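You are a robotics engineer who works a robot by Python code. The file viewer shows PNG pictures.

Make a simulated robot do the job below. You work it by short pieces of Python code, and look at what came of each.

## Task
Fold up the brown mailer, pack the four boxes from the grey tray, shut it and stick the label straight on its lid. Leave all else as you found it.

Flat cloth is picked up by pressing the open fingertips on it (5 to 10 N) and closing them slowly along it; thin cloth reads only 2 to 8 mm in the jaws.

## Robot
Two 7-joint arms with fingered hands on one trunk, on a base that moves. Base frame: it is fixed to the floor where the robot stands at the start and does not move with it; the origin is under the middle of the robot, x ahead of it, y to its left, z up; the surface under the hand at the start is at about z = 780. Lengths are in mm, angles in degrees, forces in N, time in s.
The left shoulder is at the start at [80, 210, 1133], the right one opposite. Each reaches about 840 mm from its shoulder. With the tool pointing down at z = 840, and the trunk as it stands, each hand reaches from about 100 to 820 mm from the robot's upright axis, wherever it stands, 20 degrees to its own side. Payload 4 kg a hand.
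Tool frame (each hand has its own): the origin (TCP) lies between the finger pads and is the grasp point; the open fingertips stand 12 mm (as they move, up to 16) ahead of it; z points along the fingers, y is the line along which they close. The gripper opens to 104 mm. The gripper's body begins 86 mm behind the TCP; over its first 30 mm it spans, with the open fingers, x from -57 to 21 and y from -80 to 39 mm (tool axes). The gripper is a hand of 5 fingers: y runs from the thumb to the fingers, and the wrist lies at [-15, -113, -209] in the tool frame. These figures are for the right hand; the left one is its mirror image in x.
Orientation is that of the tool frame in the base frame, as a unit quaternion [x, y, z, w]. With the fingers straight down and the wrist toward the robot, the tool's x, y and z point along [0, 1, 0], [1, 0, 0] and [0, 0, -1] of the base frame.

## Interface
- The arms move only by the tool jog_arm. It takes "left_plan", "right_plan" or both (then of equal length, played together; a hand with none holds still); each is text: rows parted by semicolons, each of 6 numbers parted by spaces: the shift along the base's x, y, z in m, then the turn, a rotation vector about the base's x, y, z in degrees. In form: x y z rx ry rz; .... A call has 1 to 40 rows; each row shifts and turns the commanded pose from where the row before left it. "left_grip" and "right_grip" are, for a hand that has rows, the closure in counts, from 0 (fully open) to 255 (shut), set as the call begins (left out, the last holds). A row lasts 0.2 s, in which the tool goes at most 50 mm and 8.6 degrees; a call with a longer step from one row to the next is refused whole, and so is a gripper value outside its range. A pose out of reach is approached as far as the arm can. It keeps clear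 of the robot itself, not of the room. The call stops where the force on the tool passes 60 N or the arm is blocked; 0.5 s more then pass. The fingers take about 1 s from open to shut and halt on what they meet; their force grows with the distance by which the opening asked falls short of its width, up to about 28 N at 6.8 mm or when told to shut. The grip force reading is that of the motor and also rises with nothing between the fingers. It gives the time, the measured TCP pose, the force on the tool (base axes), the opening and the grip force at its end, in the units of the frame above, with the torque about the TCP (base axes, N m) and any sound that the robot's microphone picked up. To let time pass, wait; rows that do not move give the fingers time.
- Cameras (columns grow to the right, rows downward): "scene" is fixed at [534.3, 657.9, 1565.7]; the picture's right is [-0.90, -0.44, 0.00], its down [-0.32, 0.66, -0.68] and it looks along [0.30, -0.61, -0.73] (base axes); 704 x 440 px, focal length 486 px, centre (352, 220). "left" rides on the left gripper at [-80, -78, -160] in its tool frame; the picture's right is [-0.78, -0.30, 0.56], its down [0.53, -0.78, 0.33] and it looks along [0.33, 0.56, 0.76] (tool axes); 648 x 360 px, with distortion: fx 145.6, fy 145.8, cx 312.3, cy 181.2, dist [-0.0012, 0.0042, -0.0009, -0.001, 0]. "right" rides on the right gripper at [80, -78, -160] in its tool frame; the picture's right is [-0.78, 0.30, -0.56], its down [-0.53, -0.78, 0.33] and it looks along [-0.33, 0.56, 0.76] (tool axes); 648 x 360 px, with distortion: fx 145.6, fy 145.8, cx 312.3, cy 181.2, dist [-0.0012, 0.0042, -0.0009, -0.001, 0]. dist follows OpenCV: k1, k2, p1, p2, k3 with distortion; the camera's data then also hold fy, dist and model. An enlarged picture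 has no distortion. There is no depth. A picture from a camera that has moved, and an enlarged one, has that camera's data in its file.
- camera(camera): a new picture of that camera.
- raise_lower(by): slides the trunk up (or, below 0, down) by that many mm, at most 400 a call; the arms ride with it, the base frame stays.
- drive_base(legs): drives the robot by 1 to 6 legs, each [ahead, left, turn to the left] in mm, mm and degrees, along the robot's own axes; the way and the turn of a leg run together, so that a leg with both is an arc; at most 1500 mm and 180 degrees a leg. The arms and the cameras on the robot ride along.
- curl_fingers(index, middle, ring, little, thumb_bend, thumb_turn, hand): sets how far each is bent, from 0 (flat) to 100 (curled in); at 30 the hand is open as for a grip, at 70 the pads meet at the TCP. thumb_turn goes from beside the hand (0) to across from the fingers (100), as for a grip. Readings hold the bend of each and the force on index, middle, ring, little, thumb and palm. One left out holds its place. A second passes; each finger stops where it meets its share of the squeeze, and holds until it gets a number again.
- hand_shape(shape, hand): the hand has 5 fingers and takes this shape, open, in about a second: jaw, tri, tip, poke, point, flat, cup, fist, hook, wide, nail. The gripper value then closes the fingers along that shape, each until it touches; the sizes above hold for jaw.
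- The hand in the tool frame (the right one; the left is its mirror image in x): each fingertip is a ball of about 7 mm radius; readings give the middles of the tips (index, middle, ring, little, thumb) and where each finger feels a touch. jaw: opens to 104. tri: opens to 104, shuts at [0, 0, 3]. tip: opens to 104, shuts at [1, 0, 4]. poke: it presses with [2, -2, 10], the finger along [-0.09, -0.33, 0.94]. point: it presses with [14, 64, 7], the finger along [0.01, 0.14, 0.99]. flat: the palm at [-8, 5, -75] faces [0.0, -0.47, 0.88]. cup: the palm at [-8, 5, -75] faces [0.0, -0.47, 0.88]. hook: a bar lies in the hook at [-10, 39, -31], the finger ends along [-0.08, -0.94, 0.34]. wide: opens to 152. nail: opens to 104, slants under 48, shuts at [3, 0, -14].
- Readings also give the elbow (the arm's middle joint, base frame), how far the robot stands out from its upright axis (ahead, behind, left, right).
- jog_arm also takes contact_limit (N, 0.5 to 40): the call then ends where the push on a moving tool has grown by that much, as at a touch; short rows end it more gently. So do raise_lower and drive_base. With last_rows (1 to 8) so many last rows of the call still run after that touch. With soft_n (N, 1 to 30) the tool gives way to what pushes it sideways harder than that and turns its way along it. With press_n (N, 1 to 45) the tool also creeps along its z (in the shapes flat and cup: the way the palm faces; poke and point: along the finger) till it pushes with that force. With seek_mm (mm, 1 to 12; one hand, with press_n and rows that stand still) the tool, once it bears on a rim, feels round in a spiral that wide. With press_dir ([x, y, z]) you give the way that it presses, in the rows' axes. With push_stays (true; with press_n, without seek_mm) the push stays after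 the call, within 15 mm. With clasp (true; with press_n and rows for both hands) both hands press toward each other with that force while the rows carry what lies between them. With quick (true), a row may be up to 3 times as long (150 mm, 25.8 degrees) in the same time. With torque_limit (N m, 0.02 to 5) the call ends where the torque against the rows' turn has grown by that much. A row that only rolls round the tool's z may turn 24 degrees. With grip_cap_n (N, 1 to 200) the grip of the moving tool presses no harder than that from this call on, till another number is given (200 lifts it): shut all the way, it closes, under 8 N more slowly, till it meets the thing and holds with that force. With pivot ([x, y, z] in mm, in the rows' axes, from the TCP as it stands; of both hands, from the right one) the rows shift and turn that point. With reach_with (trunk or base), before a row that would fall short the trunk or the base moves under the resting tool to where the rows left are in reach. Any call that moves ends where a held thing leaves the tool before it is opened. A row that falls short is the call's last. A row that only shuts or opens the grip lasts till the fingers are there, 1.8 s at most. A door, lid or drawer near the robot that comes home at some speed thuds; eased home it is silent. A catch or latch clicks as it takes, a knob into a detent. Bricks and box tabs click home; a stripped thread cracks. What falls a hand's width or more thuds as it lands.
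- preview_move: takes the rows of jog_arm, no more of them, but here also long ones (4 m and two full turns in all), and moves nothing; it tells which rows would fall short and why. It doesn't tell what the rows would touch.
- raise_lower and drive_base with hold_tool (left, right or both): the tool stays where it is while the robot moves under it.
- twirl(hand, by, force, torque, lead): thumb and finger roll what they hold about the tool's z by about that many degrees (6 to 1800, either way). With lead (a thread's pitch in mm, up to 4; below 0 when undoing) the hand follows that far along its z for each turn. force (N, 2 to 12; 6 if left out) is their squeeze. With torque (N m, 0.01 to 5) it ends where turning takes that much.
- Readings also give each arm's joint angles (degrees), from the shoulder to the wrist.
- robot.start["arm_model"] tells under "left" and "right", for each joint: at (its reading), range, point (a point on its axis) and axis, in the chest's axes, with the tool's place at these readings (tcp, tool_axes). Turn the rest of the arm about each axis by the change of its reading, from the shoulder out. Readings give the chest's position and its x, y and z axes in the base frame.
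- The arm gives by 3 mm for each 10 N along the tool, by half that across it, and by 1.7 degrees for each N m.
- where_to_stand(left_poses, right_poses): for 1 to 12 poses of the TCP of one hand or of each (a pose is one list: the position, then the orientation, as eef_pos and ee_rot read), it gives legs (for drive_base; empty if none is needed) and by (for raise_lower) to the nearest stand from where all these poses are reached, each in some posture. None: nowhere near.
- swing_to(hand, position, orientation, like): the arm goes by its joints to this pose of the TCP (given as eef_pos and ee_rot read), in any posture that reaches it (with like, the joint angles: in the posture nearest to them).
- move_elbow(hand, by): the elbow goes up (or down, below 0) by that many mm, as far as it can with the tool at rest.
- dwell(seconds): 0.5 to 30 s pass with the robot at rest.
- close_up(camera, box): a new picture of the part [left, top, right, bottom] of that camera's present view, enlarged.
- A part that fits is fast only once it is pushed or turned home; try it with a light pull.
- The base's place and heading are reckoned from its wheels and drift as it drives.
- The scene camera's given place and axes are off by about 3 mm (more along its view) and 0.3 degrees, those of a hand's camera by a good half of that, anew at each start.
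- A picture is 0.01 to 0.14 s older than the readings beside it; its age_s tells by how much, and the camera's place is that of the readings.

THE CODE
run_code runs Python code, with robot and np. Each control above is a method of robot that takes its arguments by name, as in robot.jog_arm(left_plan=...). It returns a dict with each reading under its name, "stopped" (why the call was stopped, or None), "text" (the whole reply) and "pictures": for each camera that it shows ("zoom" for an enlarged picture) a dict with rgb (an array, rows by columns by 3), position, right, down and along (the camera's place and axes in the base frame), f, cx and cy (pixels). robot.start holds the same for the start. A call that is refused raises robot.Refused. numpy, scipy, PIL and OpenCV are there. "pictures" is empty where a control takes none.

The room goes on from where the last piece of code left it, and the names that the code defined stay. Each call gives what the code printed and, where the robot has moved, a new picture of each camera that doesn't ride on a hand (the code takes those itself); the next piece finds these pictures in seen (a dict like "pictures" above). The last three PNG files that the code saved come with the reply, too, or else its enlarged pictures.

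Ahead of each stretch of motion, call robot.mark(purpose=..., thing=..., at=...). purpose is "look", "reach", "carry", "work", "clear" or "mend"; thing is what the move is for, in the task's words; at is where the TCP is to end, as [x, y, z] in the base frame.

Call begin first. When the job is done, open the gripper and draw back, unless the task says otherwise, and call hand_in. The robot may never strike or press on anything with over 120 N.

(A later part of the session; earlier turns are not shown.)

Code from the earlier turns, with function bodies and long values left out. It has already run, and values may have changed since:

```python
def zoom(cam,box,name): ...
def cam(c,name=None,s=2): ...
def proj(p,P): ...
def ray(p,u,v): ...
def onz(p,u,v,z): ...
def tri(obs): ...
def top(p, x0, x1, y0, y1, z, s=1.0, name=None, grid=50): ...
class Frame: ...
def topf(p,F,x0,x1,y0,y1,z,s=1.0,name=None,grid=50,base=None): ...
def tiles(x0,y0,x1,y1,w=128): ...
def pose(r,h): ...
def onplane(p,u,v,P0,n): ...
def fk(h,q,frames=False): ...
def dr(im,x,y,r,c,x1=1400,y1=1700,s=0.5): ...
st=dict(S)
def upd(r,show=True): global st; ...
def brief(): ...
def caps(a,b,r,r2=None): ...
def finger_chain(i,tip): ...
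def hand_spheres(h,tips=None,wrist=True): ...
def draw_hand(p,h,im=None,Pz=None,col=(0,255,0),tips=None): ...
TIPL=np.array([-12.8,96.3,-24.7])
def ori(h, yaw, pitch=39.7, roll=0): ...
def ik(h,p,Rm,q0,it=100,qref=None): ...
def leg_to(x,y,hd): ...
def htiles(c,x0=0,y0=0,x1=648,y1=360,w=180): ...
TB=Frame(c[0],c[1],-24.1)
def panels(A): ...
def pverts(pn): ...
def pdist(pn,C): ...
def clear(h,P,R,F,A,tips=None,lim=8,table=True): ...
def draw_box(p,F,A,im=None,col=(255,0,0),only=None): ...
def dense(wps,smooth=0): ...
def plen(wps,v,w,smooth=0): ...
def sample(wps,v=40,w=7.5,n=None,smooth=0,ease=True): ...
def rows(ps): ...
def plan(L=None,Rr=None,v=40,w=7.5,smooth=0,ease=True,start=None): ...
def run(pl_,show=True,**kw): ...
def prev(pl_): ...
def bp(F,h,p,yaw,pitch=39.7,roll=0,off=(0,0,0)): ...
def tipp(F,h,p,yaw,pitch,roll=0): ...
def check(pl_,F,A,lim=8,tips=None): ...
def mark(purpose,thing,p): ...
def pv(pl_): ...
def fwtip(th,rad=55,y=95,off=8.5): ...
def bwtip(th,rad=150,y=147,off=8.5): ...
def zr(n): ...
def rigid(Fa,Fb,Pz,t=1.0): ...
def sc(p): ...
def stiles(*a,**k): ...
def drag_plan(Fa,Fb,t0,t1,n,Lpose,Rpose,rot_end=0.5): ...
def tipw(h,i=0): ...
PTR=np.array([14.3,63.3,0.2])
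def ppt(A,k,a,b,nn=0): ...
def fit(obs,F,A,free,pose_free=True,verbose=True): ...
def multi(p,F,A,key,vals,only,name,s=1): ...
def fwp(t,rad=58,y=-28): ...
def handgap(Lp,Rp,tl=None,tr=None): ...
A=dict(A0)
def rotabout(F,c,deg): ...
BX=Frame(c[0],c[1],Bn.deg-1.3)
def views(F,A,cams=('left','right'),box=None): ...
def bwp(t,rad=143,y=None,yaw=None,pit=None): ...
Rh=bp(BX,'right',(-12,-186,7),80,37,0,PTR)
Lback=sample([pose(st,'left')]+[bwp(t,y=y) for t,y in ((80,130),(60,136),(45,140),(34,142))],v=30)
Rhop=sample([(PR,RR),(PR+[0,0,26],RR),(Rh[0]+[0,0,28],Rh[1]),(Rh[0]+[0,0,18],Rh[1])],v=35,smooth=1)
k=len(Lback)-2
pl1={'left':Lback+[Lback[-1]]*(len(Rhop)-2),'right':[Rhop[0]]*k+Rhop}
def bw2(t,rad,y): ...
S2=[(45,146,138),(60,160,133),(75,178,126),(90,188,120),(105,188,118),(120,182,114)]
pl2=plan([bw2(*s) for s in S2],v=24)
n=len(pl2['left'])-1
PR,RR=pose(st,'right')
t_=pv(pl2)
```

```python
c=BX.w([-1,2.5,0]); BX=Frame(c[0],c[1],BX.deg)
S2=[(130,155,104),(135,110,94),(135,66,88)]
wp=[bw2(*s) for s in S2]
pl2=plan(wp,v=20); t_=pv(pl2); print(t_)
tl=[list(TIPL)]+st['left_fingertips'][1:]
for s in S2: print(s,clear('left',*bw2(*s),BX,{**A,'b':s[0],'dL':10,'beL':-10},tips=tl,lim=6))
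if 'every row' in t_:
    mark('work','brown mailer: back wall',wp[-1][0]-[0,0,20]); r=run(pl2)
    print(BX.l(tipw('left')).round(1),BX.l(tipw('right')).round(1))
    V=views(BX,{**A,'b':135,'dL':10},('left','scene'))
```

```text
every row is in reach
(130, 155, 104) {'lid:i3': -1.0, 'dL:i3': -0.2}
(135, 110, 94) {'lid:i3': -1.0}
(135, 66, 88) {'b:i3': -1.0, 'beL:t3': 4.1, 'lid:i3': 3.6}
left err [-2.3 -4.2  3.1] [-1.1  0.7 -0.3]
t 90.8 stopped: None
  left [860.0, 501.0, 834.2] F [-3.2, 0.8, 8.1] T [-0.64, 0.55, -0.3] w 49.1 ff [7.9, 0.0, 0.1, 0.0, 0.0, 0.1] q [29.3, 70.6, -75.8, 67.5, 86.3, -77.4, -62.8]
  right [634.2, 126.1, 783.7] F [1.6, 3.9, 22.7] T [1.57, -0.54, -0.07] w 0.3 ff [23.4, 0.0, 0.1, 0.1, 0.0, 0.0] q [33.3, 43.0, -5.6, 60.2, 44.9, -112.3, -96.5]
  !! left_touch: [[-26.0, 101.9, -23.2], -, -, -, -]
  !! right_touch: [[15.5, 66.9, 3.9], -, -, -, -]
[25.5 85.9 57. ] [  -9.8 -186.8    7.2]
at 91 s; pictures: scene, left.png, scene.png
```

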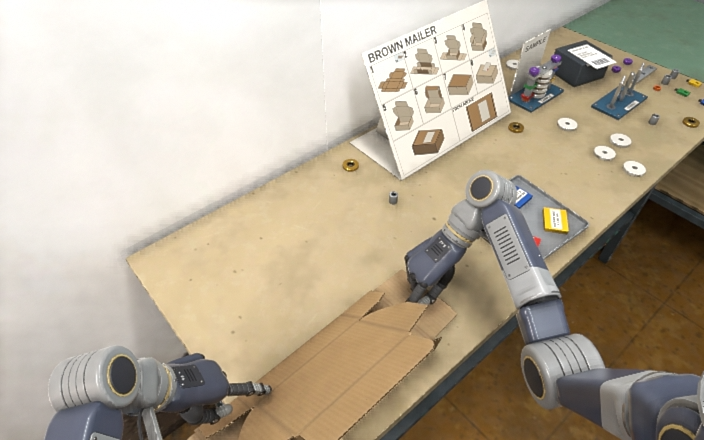

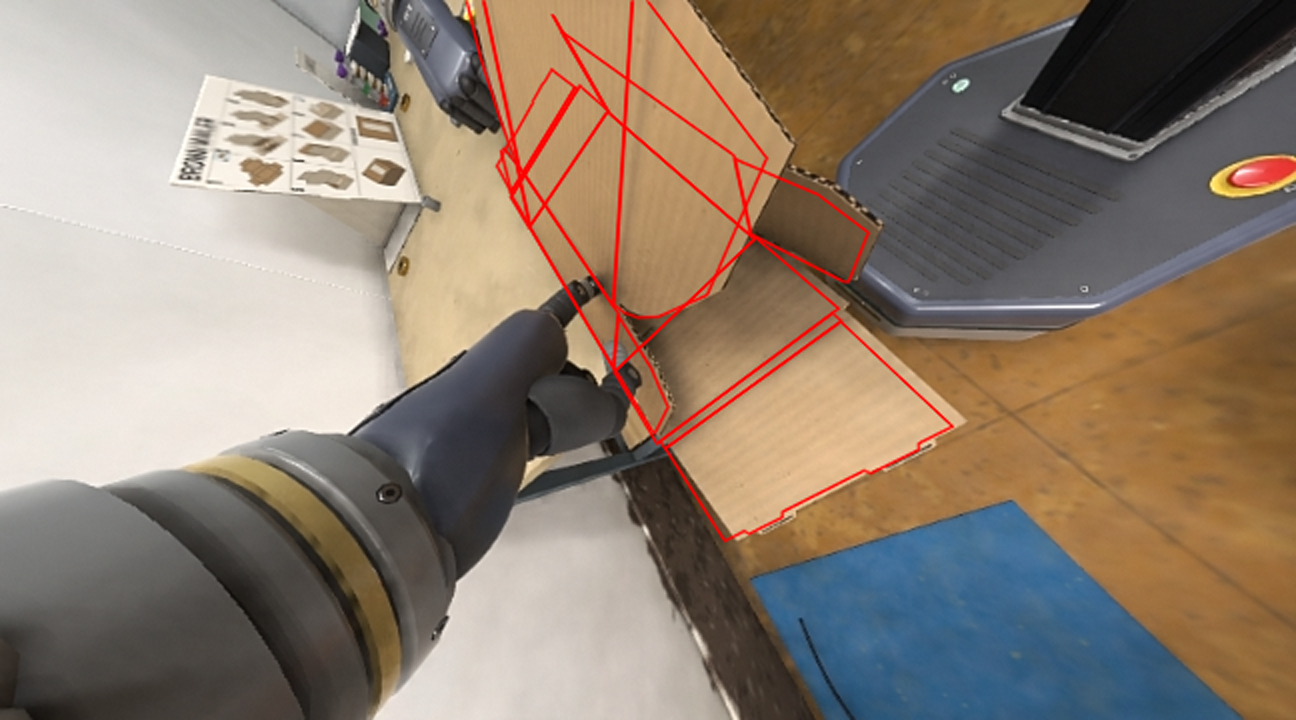

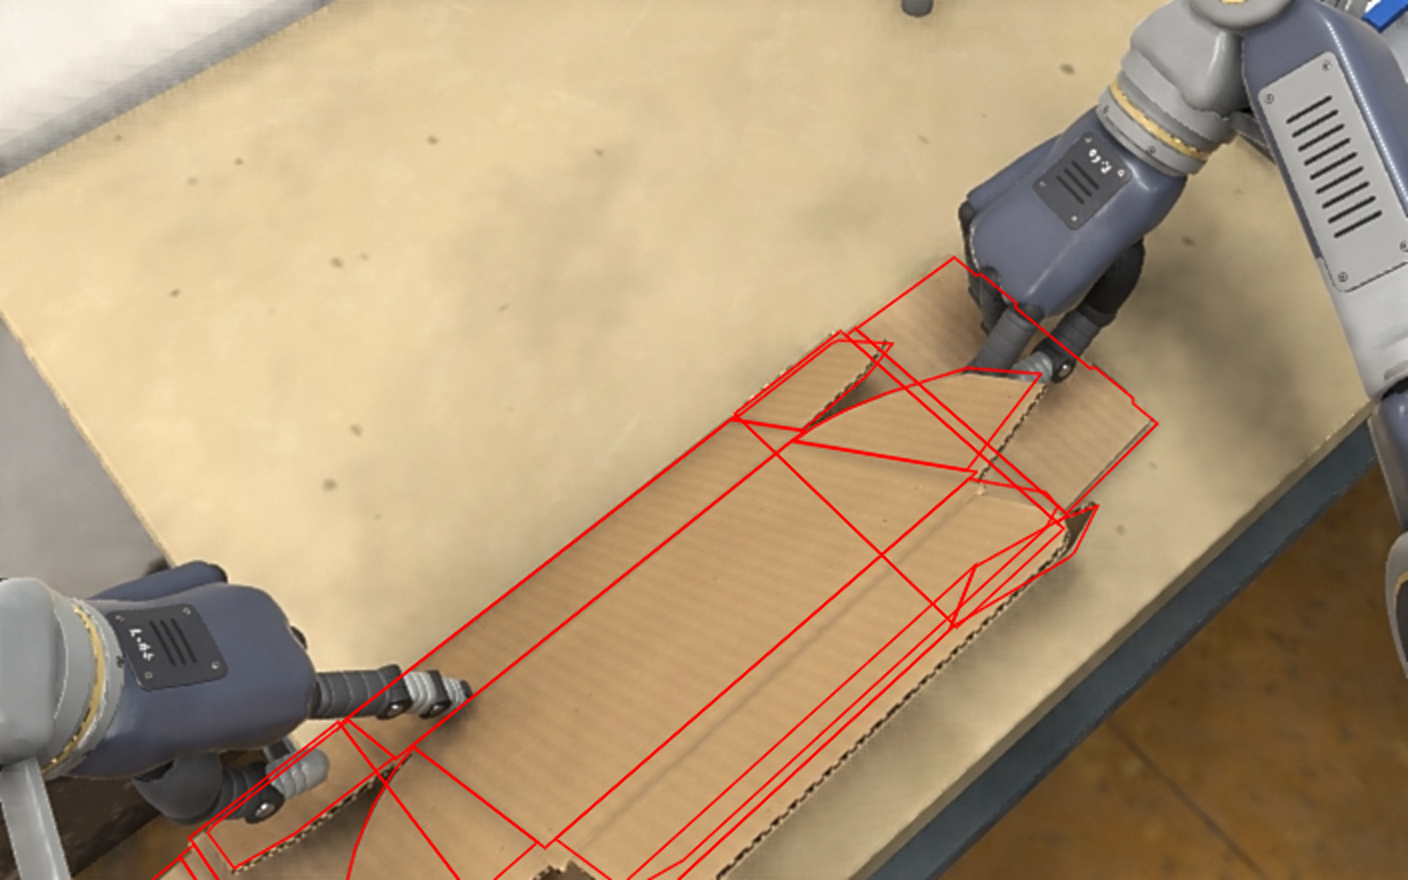

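```python
d=BX.wv([-3,0,-13])/1000/3
r=upd(robot.jog_arm(left_plan='; '.join(['%.5f %.5f %.5f 0 0 0'%tuple(d)]*3),contact_limit=10))
print(BX.l(tipw('left')).round(1),BX.l(tipw('right')).round(1),st['left_fingertips'][0])
V=views(BX,{**A,'b':141,'dL':10,'lid':3,'beL':-12,'beR':-12},('left','scene'))
```

```text
t 91.9 stopped: None
  left [859.7, 504.5, 820.6] F [2.3, -1.1, 4.5] T [-0.33, 0.3, 0.37] w 56.5 ff [5.2, 0.1, 0.1, 0.0, 0.1, 0.1] q [29.8, 69.1, -76.9, 68.1, 84.3, -75.9, -62.1]
  right [634.6, 126.0, 784.0] F [0.5, 2.6, 24.2] T [1.64, -0.54, -0.02] w 0.3 ff [24.2, 0.1, 0.0, 0.0, 0.0, 0.0] q [33.3, 43.0, -5.6, 60.2, 45.0, -112.5, -96.5]
  !! left_touch: [[-21.8, 103.5, -29.9], -, -, -, -]
  !! right_touch: [[17.0, 66.9, 4.6], -, -, -, -]
[28.9 80.2 48.7] [ -10.7 -188.9    7.5] [-16.7, 101.3, -32.0]
at 92 s; pictures: scene, left.png, scene.png
```

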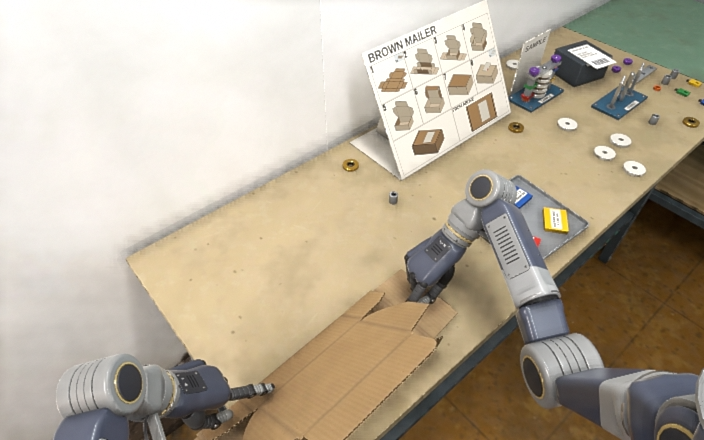

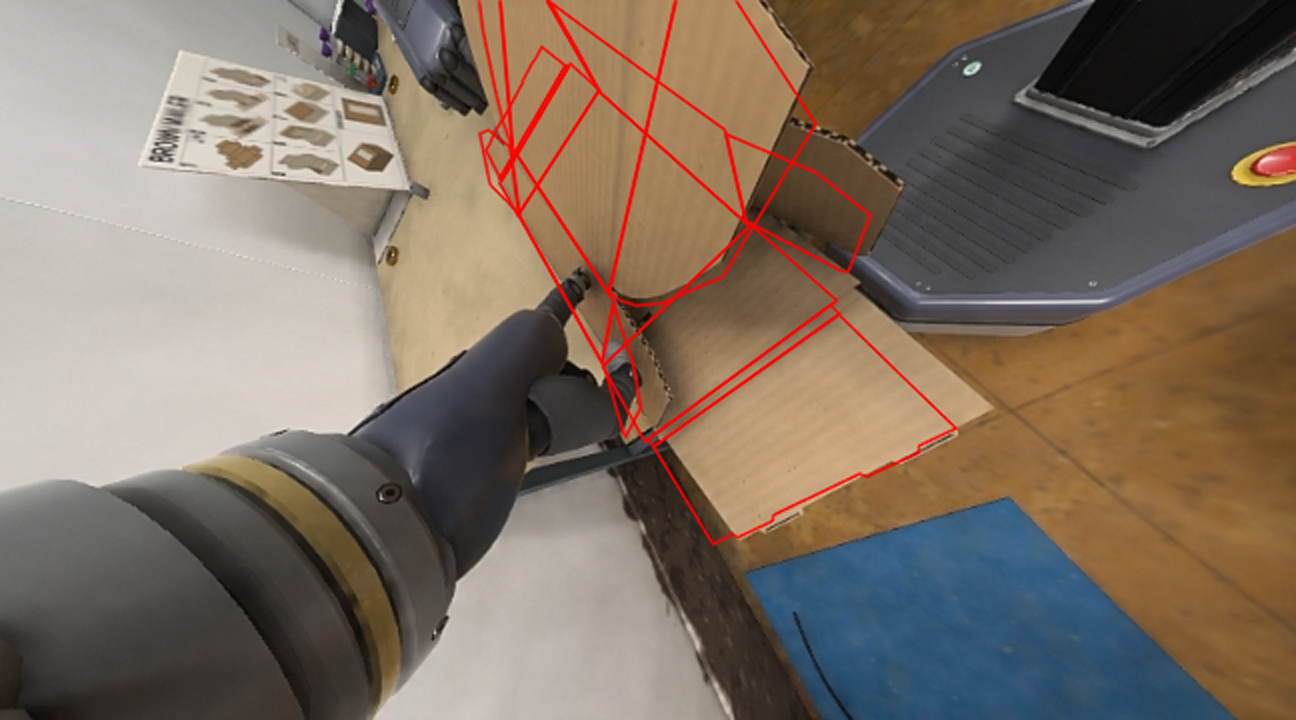

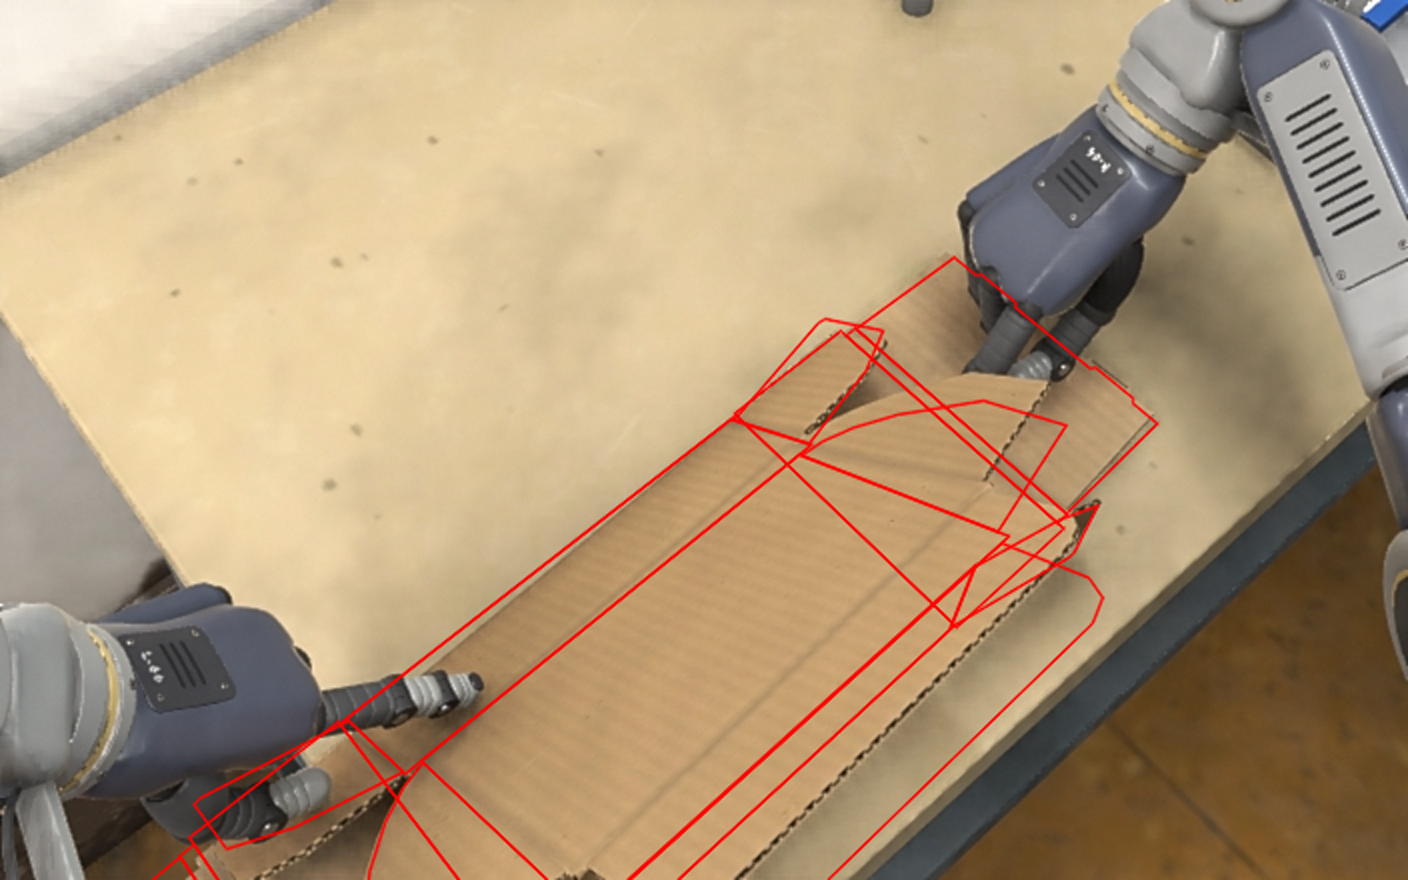

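```python
BX=rotabout(BX,tipw('right'),1.3); c=BX.w([0,-1,0]); BX=Frame(c[0],c[1],BX.deg)
print(BX.l(tipw('left')).round(1))
wp=[bw2(131,72,78),bw2(132,88,70),bw2(136,88,70)]
pl2=plan(wp,v=14); print(pv(pl2))
mark('work','brown mailer: back wall',wp[-1][0]-[0,0,20]); r=run(pl2)
print(BX.l(tipw('left')).round(1))
r=upd(robot.jog_arm(left_plan='; '.join(['0 0 -0.004 0 0 0']*6),contact_limit=11))
print(BX.l(tipw('left')).round(1),BX.l(tipw('right')).round(1),st['left_fingertips'][0])
V=views(BX,{**A,'b':140,'dL':10,'lid':10,'beL':-5,'beR':-5},('left','scene'))
```

```text
[35.  80.2 48.7]
every row is in reach
left err [ 1.5  0.6 -3.4] [ 0.2 -0.1 -0.4]
t 93.2 stopped: None
  left [834.0, 498.7, 842.3] F [1.7, -0.5, 2.5] T [-0.23, 0.21, 0.15] w 54.6 ff [3.1, 0.0, 0.0, 0.0, 0.0, 0.0] q [30.2, 70.7, -77.5, 74.8, 83.7, -77.2, -54.9]
  right [634.3, 126.2, 784.1] F [-0.5, 2.8, 24.5] T [1.56, -0.52, 0.08] w 96.1 ff [23.8, 0.0, 0.0, 0.0, 0.0, 0.0] q [33.4, 42.9, -5.6, 59.9, 44.9, -112.3, -96.8]
  !! left_touch: [[-22.0, 102.0, -27.1], -, -, -, -]
  !! right_touch: [[15.4, 66.9, 4.5], -, -, -, -]
[14.4 66.8 68.2]
t 95.3 stopped: stopped in row 6 (left hand): the force on the tool changed by as much as was asked; the commanded pose now lies on the row's line, as far along as the tool got
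  left [832.1, 497.0, 824.4] F [1.5, -0.2, 1.1] T [-0.11, 0.04, 0.08] w 46.2 ff [1.6, 0.0, 0.1, 0.0, 0.0, 0.0] q [31.0, 67.8, -77.6, 74.2, 83.0, -75.4, -57.1]
  right [634.9, 126.6, 788.7] F [1.2, 0.4, 11.0] T [0.53, -0.23, 0.01] w 96.1 ff [10.0, 0.0, 0.0, 0.1, 0.0, 0.1] q [33.3, 43.3, -5.0, 59.9, 45.8, -113.0, -96.6]
  !! left_touch: [[-13.3, 96.9, -16.3], -, -, -, -]
  !! right_touch: [[8.7, 51.9, 9.9], -, -, -, -]
[23.1 75.2 42.8] [ -10.1 -201.     8.1] [-8.5, 90.9, -17.4]
at 97 s; pictures: scene, left.png, scene.png
```

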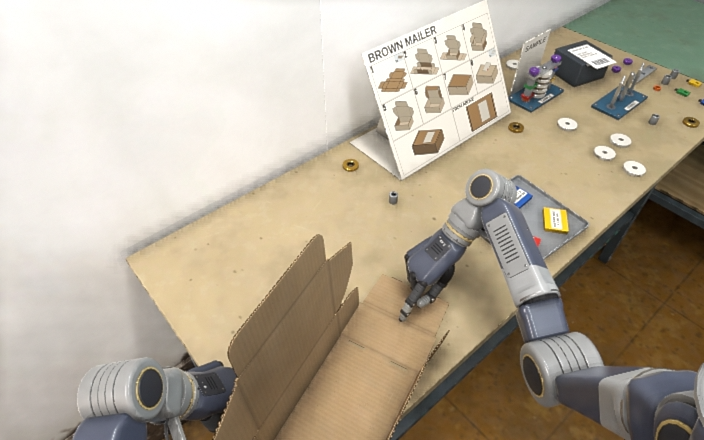

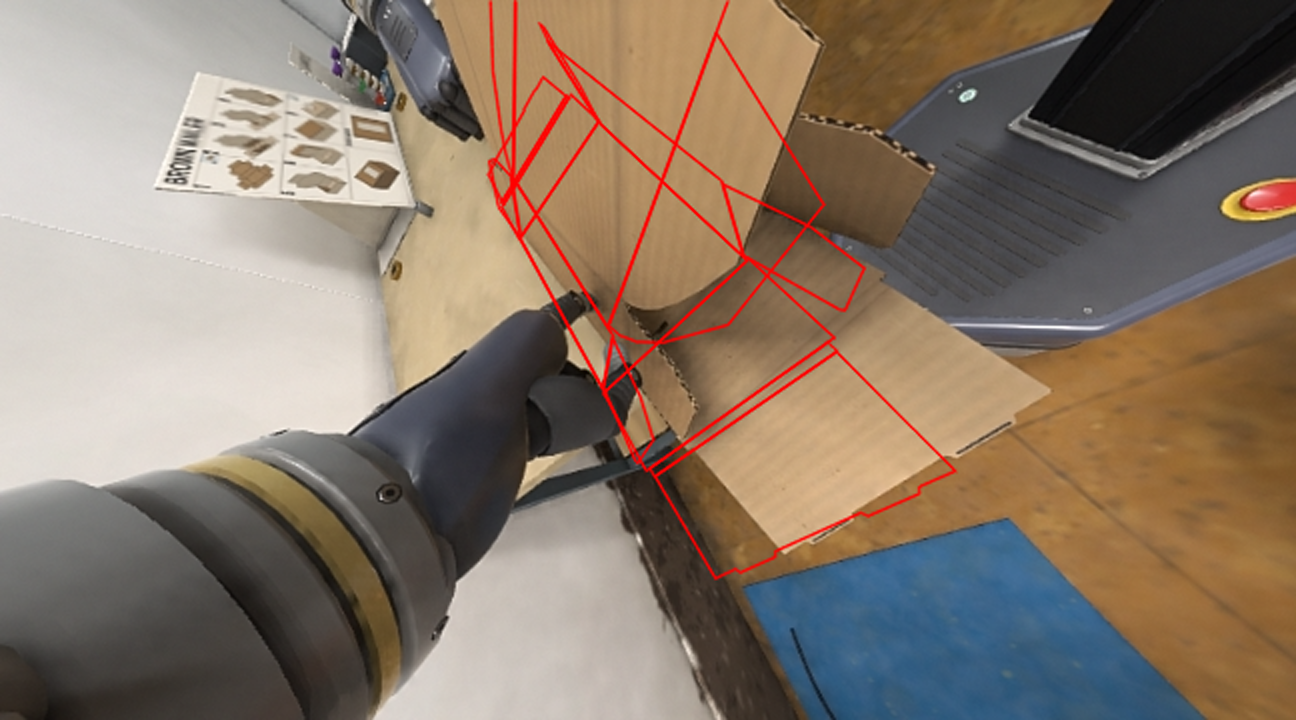

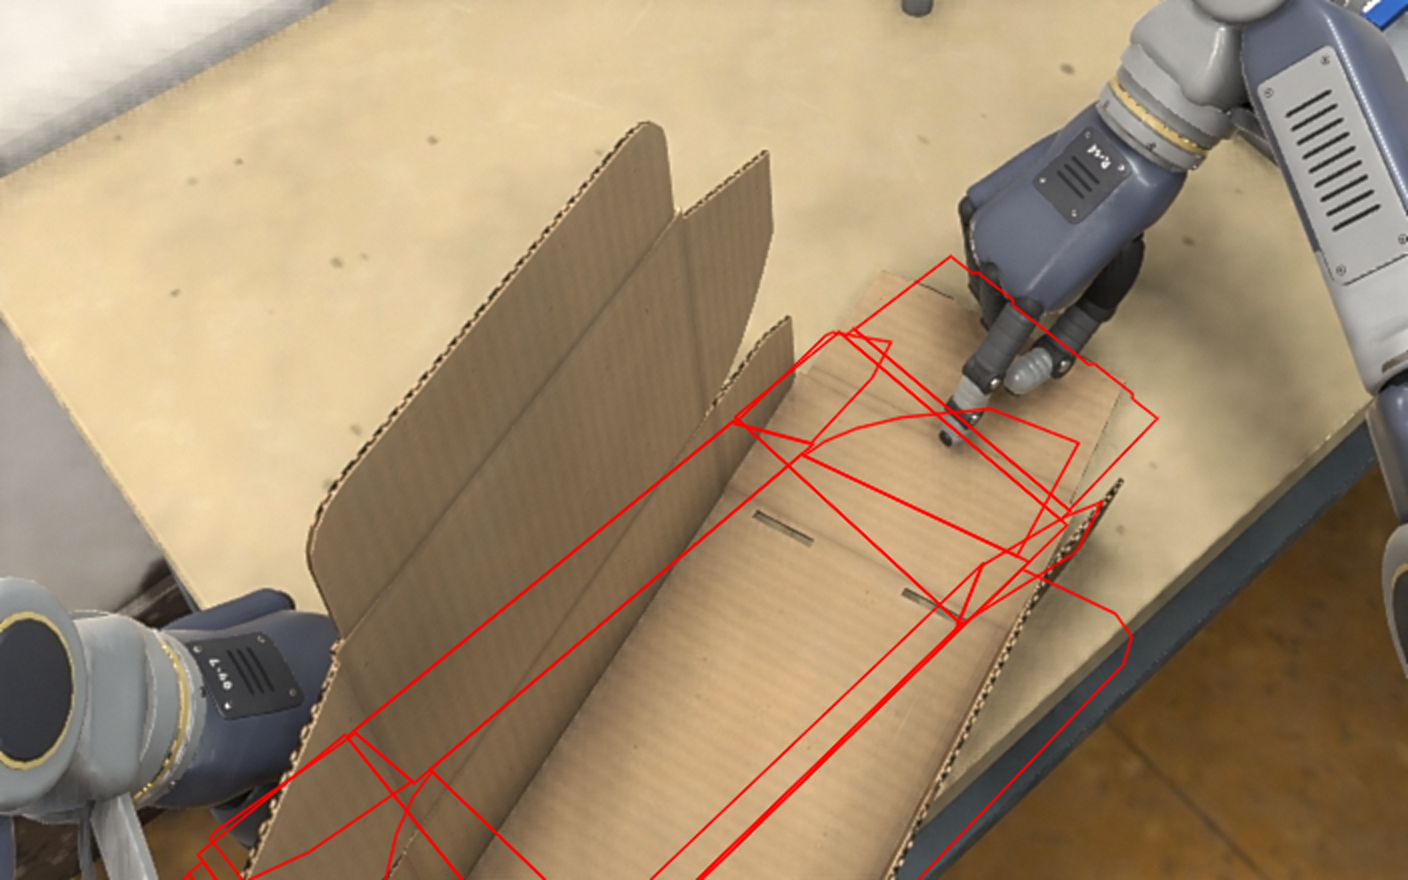

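```python
r=upd(robot.dwell(seconds=0.5)); print(st['right_fingertips'][0],st['left_fingertips'][0])
T1=stiles(200,220,500,440)
topf(T1,BX,-200,200,-320,200,2,2,'t2.png');
pl=cam('left');pr=cam('right')
```

```text
t 97.8 stopped: None
  left [833.1, 496.6, 823.6] F [-0.6, 0.1, 0.2] T [-0.03, 0.01, 0.01] w 50.8 ff [0.2, 0.0, 0.0, 0.0, 0.1, 0.0] q [30.9, 67.9, -77.8, 74.2, 82.9, -75.5, -57.0]
  right [634.5, 125.3, 783.8] F [1.0, 1.2, 2.1] T [0.11, -0.06, -0.03] w 0.0 ff [2.0, 0.0, 0.0, 0.0, 0.0, 0.0] q [33.3, 42.8, -5.4, 60.3, 44.9, -112.5, -96.7]
  !! right_touch: [[14.7, 64.0, 5.2], -, -, -, -]
[14.4, 63.9, 0.1] [-12.4, 95.7, -25.5]
at 98 s; pictures: scene, t2.png, left.png, right.png
```

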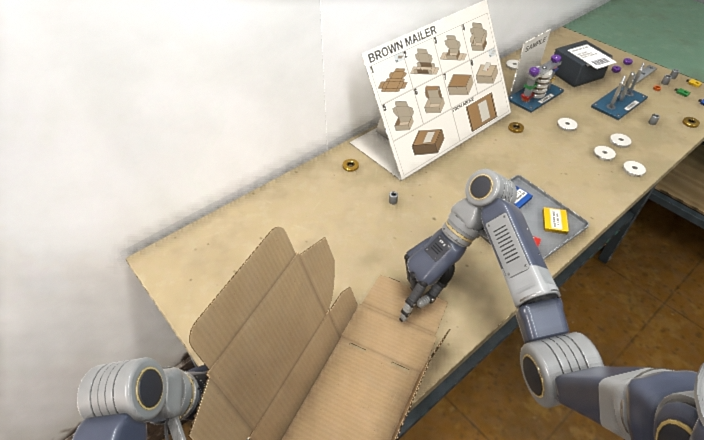

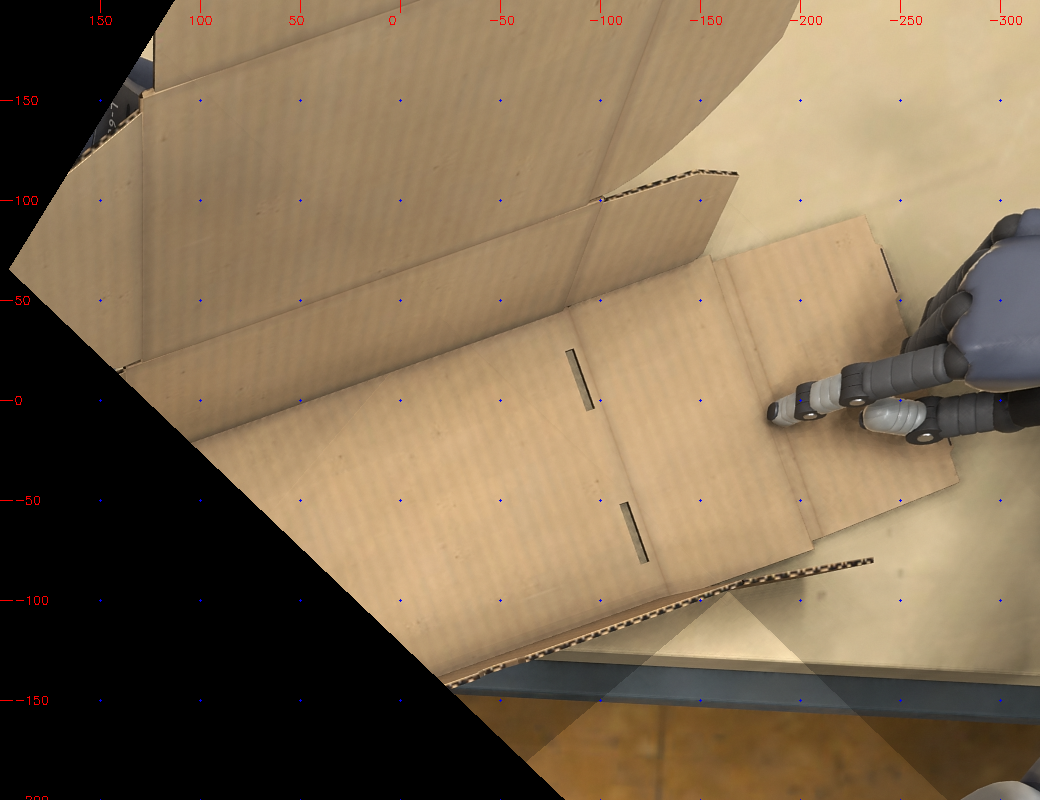

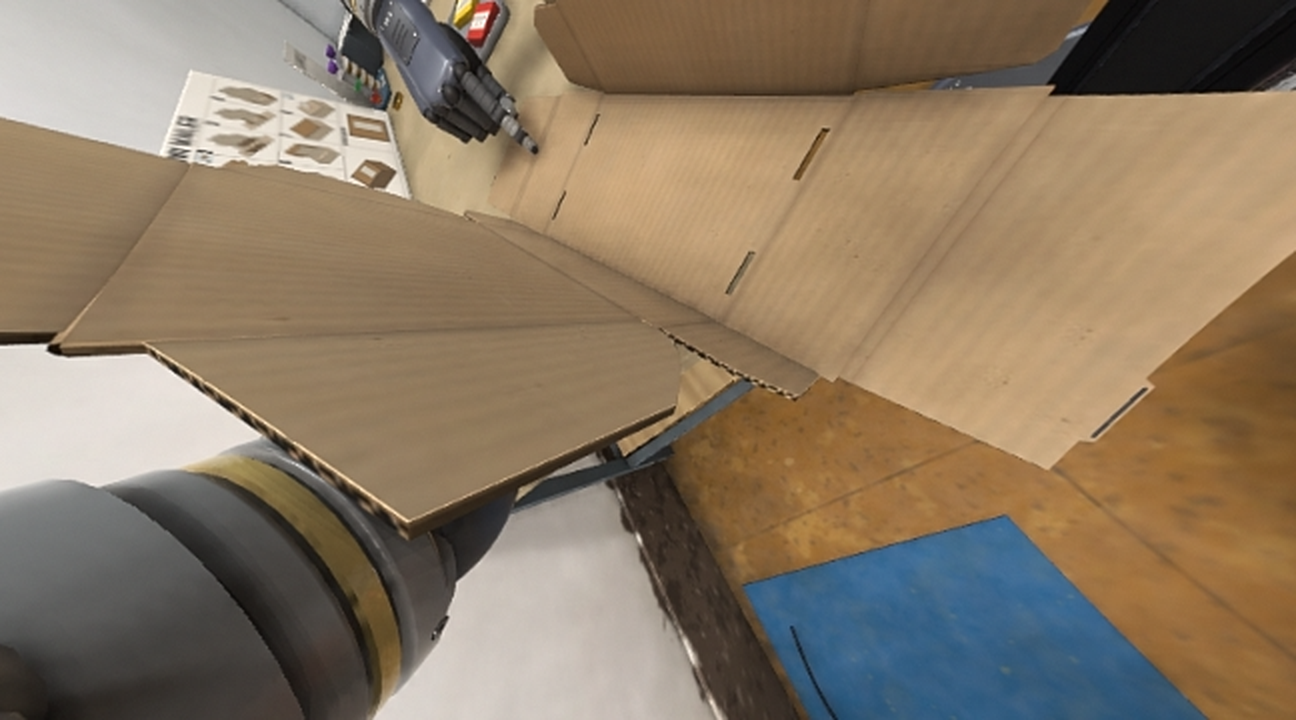

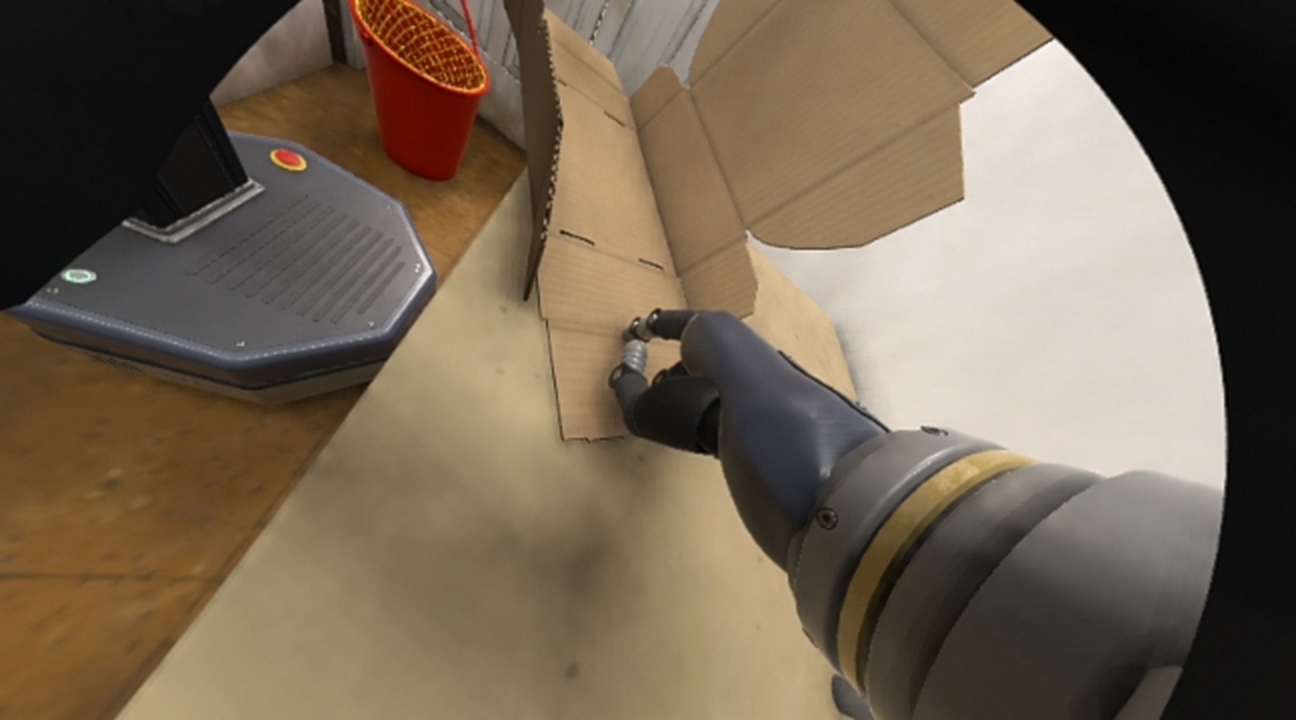

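```python
c=BX.w([-65.4,2.3,0]); BXs=Frame(c[0],c[1],BX.deg+19.6)
A.update(b=80,lid=3,dL=10)
obs=[(pl,52/2,350/2,'lid',150,107.5),(pl,665/2,330/2,'b',75.3,115.5),(pl,408/2,530/2,'dL',65.5,120),(pl,740/2,272/2,'base',40.5,112.2),(pl,812/2,153/2,'base',-40.5,112.2),(pl,560/2,204/2,'base',40.5,-112.2),(pl,592/2,128/2,'base',-40.5,-112.2),(pl,795/2,398/2,'beL',72,58),
(pr,974/2,95/2,'lid',150,-107.5),(pr,748/2,233/2,'b',75.3,-115.5),(pr,690/2,88/2,'b',75.3,115.5),(pr,652/2,264/2,'base',40.5,-112.2),(pr,577/2,238/2,'base',-40.5,-112.2),(pr,615/2,119/2,'base',40.5,112.2)]
BX,A=fit(obs,BXs,A,['b','lid','dL','beL'])
print(TB.l(BX.o).round(),BX.deg,BX.l(tipw('left')).round(),BX.l(tipw('right')).round())
V=views(BX,A,('left','right','scene'),[200,200,500,440])
print(clear('left',*pose(st,'left'),BX,A,lim=15))
```

```text
shift [-1.1  2.6  0.1] {'b': np.float64(72.0), 'lid': np.float64(2.1), 'dL': np.float64(7.4), 'beL': np.float64(-0.1)} res mm [ 5.3 -0.2 -5.6  0.3  1.8 -0.1  1.2  1.6 -0.3  3.   1.6  2.5  2.   3.8
  0.8  0.5  1.6 -2.5 -0.8  4.  -4.6 -2.9 -2.8  1.3 -1.6  0.9 -2.7 -0.1]
[  52. -140.    0.] -1.4661434086304512 [103.  32.  48.] [ -11. -199.    7.]
{'b:i1': 5.3, 'b:i3': -2.6, 'b:i2': -4.2, 'lid:m1': 11.7, 'lid:i1': -6.8, 'lid:i3': 0.7, 'lid:wrist': 12.6, 'lid:i2': -6.3, 'lid:palm': -6.1, 'dL:i1': 14.7, 'dL:t1': 14.5, 'dL:palm': -2.1, 'dL:wrist': 1.5}
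at 98 s; pictures: left.png, right.png, scene.png
```

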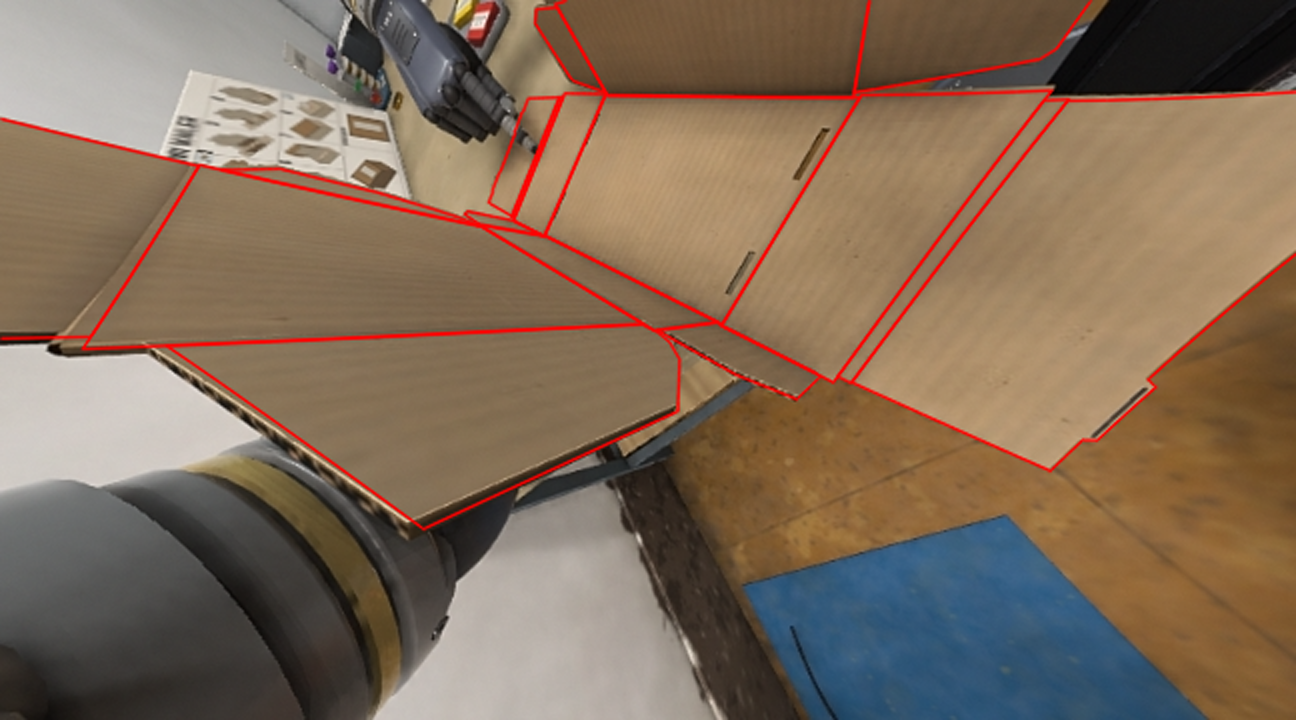

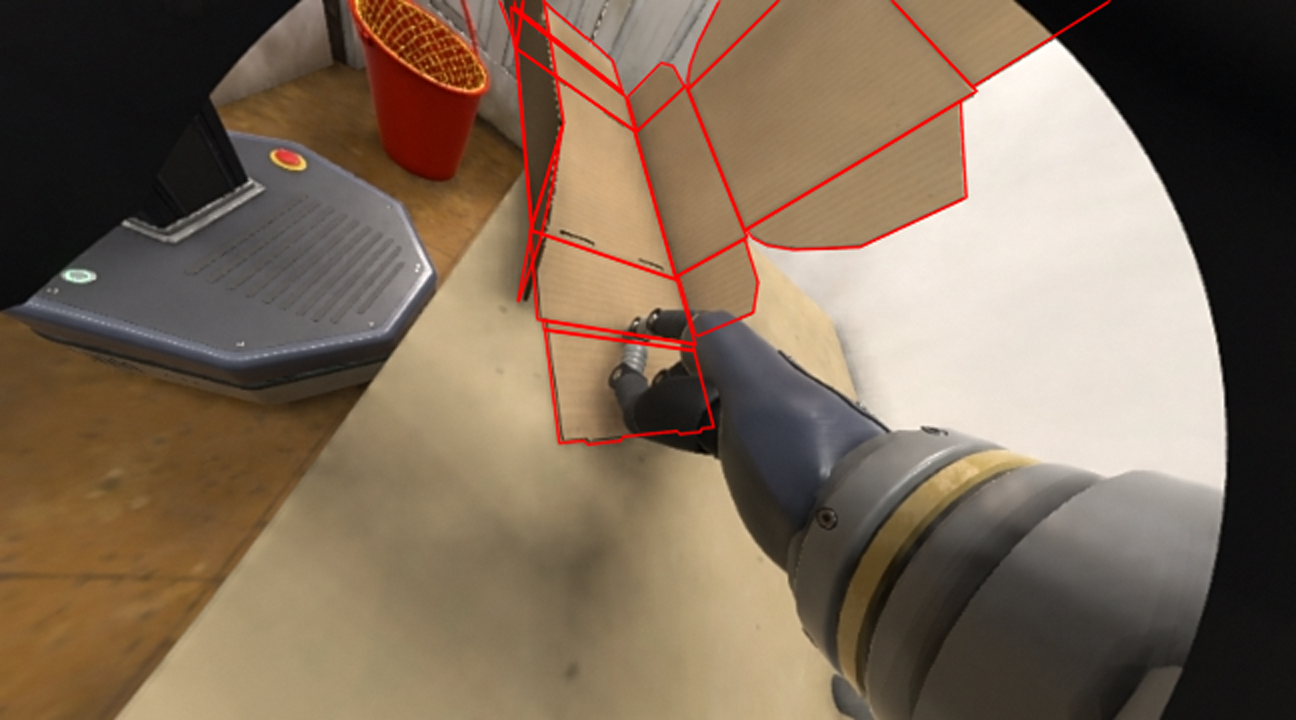

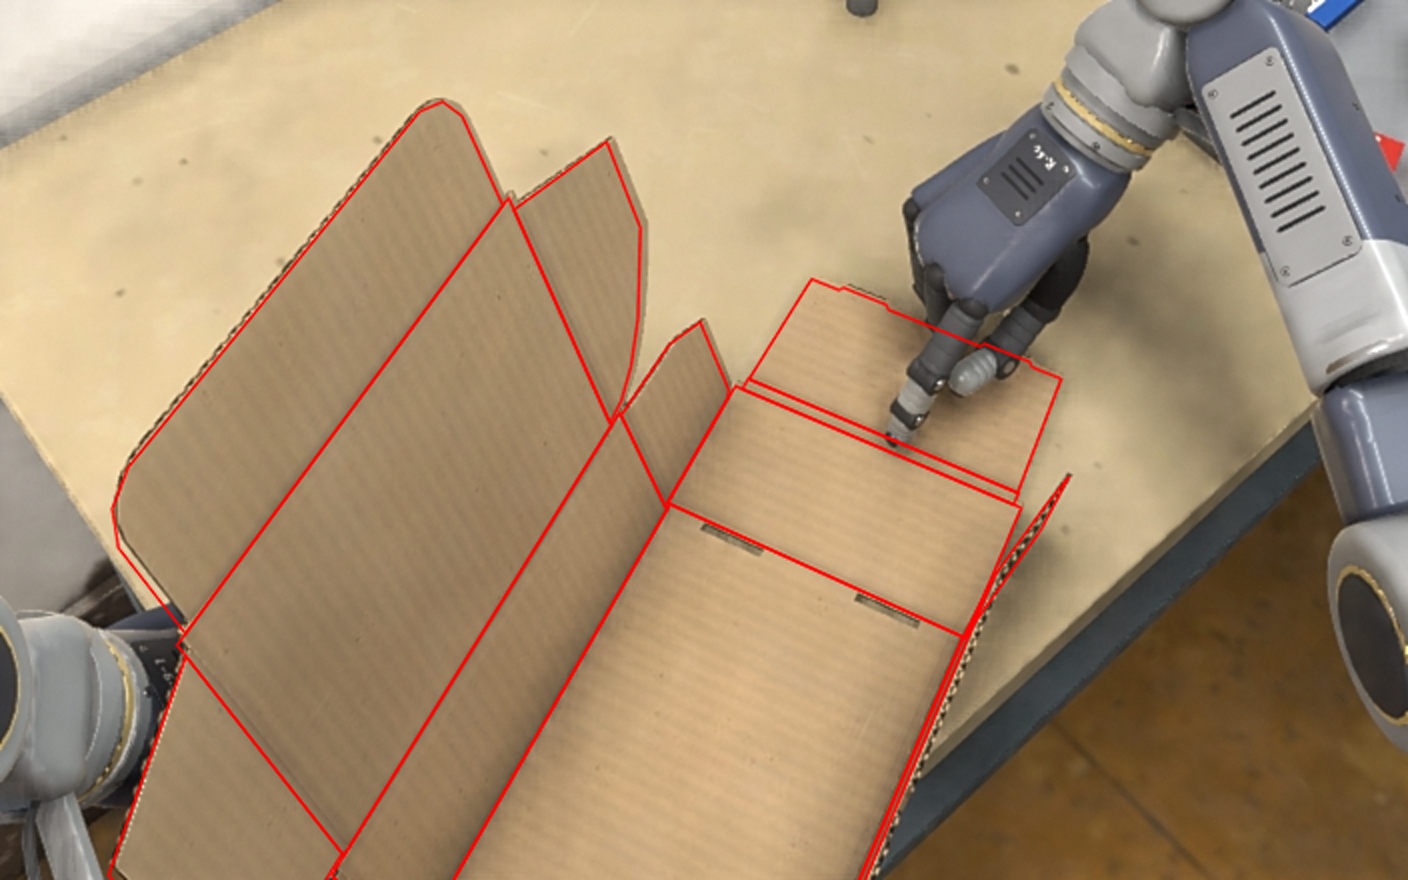

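```python
A={k:float(v) for k,v in A.items()}; A.update(b=71,beL=0)
def earp(F,h,wall,phi,th,r=52,hh=42,off=7):
    S_='L' if h=='left' else 'R'; A2={**A,wall:th,wall+'e'+S_:phi}
    return ppt(A2,wall+'e'+S_,r,hh,-off)
PL,RL=pose(st,'left');PR,RR=pose(st,'right'); piv=tipw('right')
fe0=earp(BX,'left','f',-11,84)
print(fe0)
wp=[(PL+BX.wv([28,10,0]),RL),tipp(BX,'left',(140,215,60),-95,48,-5),tipp(BX,'left',(40,250,70),-75,48),tipp(BX,'left',(-125,225,60),-55,48),tipp(BX,'left',fe0+[-22,0,0],-50,48)]
pl1=plan(wp,v=40,smooth=2); n=len(pl1['left'])-1
pl1['right']=[(PR,RR)]+[(PR-[0,0,2],RR)]*n
check({'left':pl1['left'][2:]},BX,{**A,'b':69},lim=6)
push=[tipp(rotabout(BX,piv,-d),'left',earp(BX,'left','f',-9,90),-50+d*0.5,48) for d in(0,5,10)]
pl2=plan(push,v=14,start={'left':wp[-1]})
Bn=rotabout(BX,piv,-10); print(TB.l(Bn.o).round())
t_=pv({'left':pl1['left']+pl2['left'][1:]}); print(n,len(pl2['left']),t_)
print(clear('left',*push[0],BX,{**A,'f':90,'feL':-9},lim=10))
```

```text
[-97.79165718 165.20895057  41.01452524]
[  86. -131.    0.]
16 10 left hand would fall short: row 12, 13, 14, 15, 16 (row 12: the arm would meet the robot's body; short by 18.0 mm and 2.0 degrees; another posture of the arm reaches the 
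{'feL:i3': -1.1, 'feL:i2': 1.1}
at 98 s; pictures: scene
```

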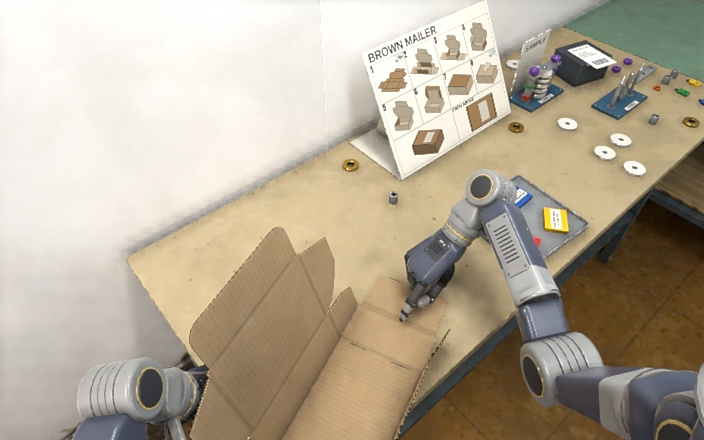

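```python
for yaw,pit in[(-75,30),(-80,40),(-70,20),(-80,20),(-85,30)]:
    wp=[(PL+BX.wv([28,10,0]),RL),tipp(BX,'left',(140,215,60),-95,48,-5),tipp(BX,'left',(40,250,75),-88,40),tipp(BX,'left',(-122,225,70),yaw,pit),tipp(BX,'left',fe0+[-20,0,0],yaw,pit)]
    pl1=plan(wp,v=40,smooth=2)
    push=[tipp(rotabout(BX,piv,-d),'left',earp(BX,'left','f',-9,90),yaw+d*1.2,pit) for d in(0,5,10)]
    pl2=plan(push,v=14,start={'left':wp[-1]})
    print(yaw,pit,pv({'left':pl1['left']+pl2['left'][1:]}),clear('left',*push[0],BX,{**A,'f':90,'feL':-9},lim=10))
```

```text
-75 30 left hand would fall short: row 13, 14 (row 13: joint 1, 3 at its end (1 is at the shoulder); short by 21.0 mm and 2.0 degrees; another posture of the arm reaches the las {'feL:i3': -1.3, 'feL:i2': -1.1}
-80 40 left hand would fall short: row 14 (row 14: the arm would meet the robot's body; short by 35.0 mm and 0.0 degrees; another posture of the arm reaches the last pose; with  {'feL:i3': -1.7, 'feL:i2': -2.2}
-70 20 left hand would fall short: row 13, 14, 15 (row 13: joint 1, 3 at its end (1 is at the shoulder); short by 22.0 mm and 3.0 degrees; another posture of the arm reaches the {'feL:i3': -1.2, 'feL:i2': 0.3}
-80 20 left hand would fall short: row 13, 14 (row 13: joint 1, 3 at its end (1 is at the shoulder); short by 30.0 mm and 3.0 degrees; another posture of the arm reaches the las {'feL:i1': 9.7, 'feL:i3': -1.6, 'feL:i2': -2.1}
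-85 30 every row is in reach {'feL:i1': 8.6, 'feL:i3': -2.6, 'feL:i2': -3.5}
at 98 s; pictures: scene
```

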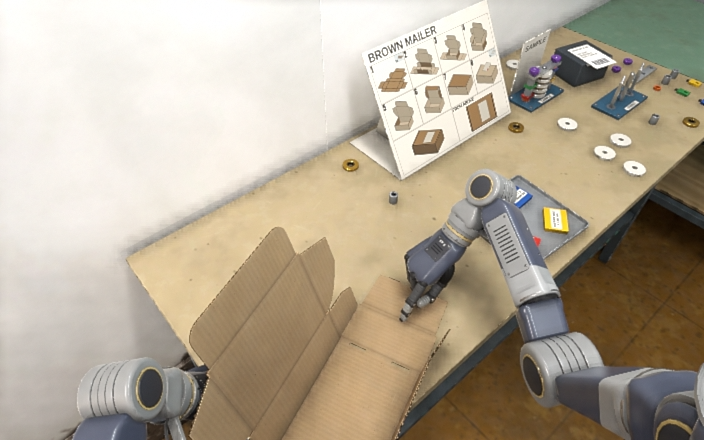

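```python
wp=[(PL+BX.wv([28,10,0]),RL),tipp(BX,'left',(140,215,60),-95,48,-5),tipp(BX,'left',(50,225,62),-65,48),tipp(BX,'left',(35,120,40),-40,48),tipp(BX,'left',(66,100,20),-35,48)]
pl1=plan(wp,v=40,smooth=2)
push=[tipp(rotabout(BX,piv,-d),'left',(77,100,20),-35+d*0.5,48) for d in(0,5,10.5)]
pl2=plan(push,v=14,start={'left':wp[-1]})
pl1={'left':pl1['left']+pl2['left'][1:]}; n=len(pl1['left'])-1
pl1['right']=[(PR,RR)]+[(PR-[0,0,2],RR)]*n
check({'left':pl1['left'][2:n-6]},BX,{**A,'b':69},lim=5)
t_=pv(pl1); print(n,t_, clear('left',*push[0],BX,A,lim=10))
if 'every row' in t_:
    mark('mend','brown mailer',push[-1][0]); r=run(pl1)
    V=views(Bn,A,('left','right','scene'),[200,200,500,440])
```

```text
22 every row is in reach {'b:i3': -1.7, 'b:i2': 7.2, 'beL:i3': 8.2}
left err [ 0.2  1.1 -0.9] [-0.   0.3  0. ]
right err [-0.1 -0.2  1.6] [ 0.3 -0.2  0.1]
t 102.7 stopped: None
  left [739.0, 537.5, 788.6] F [-0.6, 0.6, 0.3] T [0.01, 0.0, 0.02] w 48.5 ff [0.0, 0.0, 0.0, 0.0, 0.1, 0.0] q [46.5, 33.3, -80.1, 110.4, 22.5, -86.9, 26.8]
  right [634.4, 125.1, 783.4] F [0.1, 0.7, 4.8] T [0.29, -0.06, -0.03] w 0.0 ff [5.1, 0.0, 0.1, 0.1, 0.0, 0.0] q [33.4, 43.0, -5.3, 59.4, 45.1, -112.3, -97.1]
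  !! right_touch: [[14.0, 62.9, 4.4], -, -, -, -]
at 103 s; pictures: scene, left.png, right.png, scene.png
```

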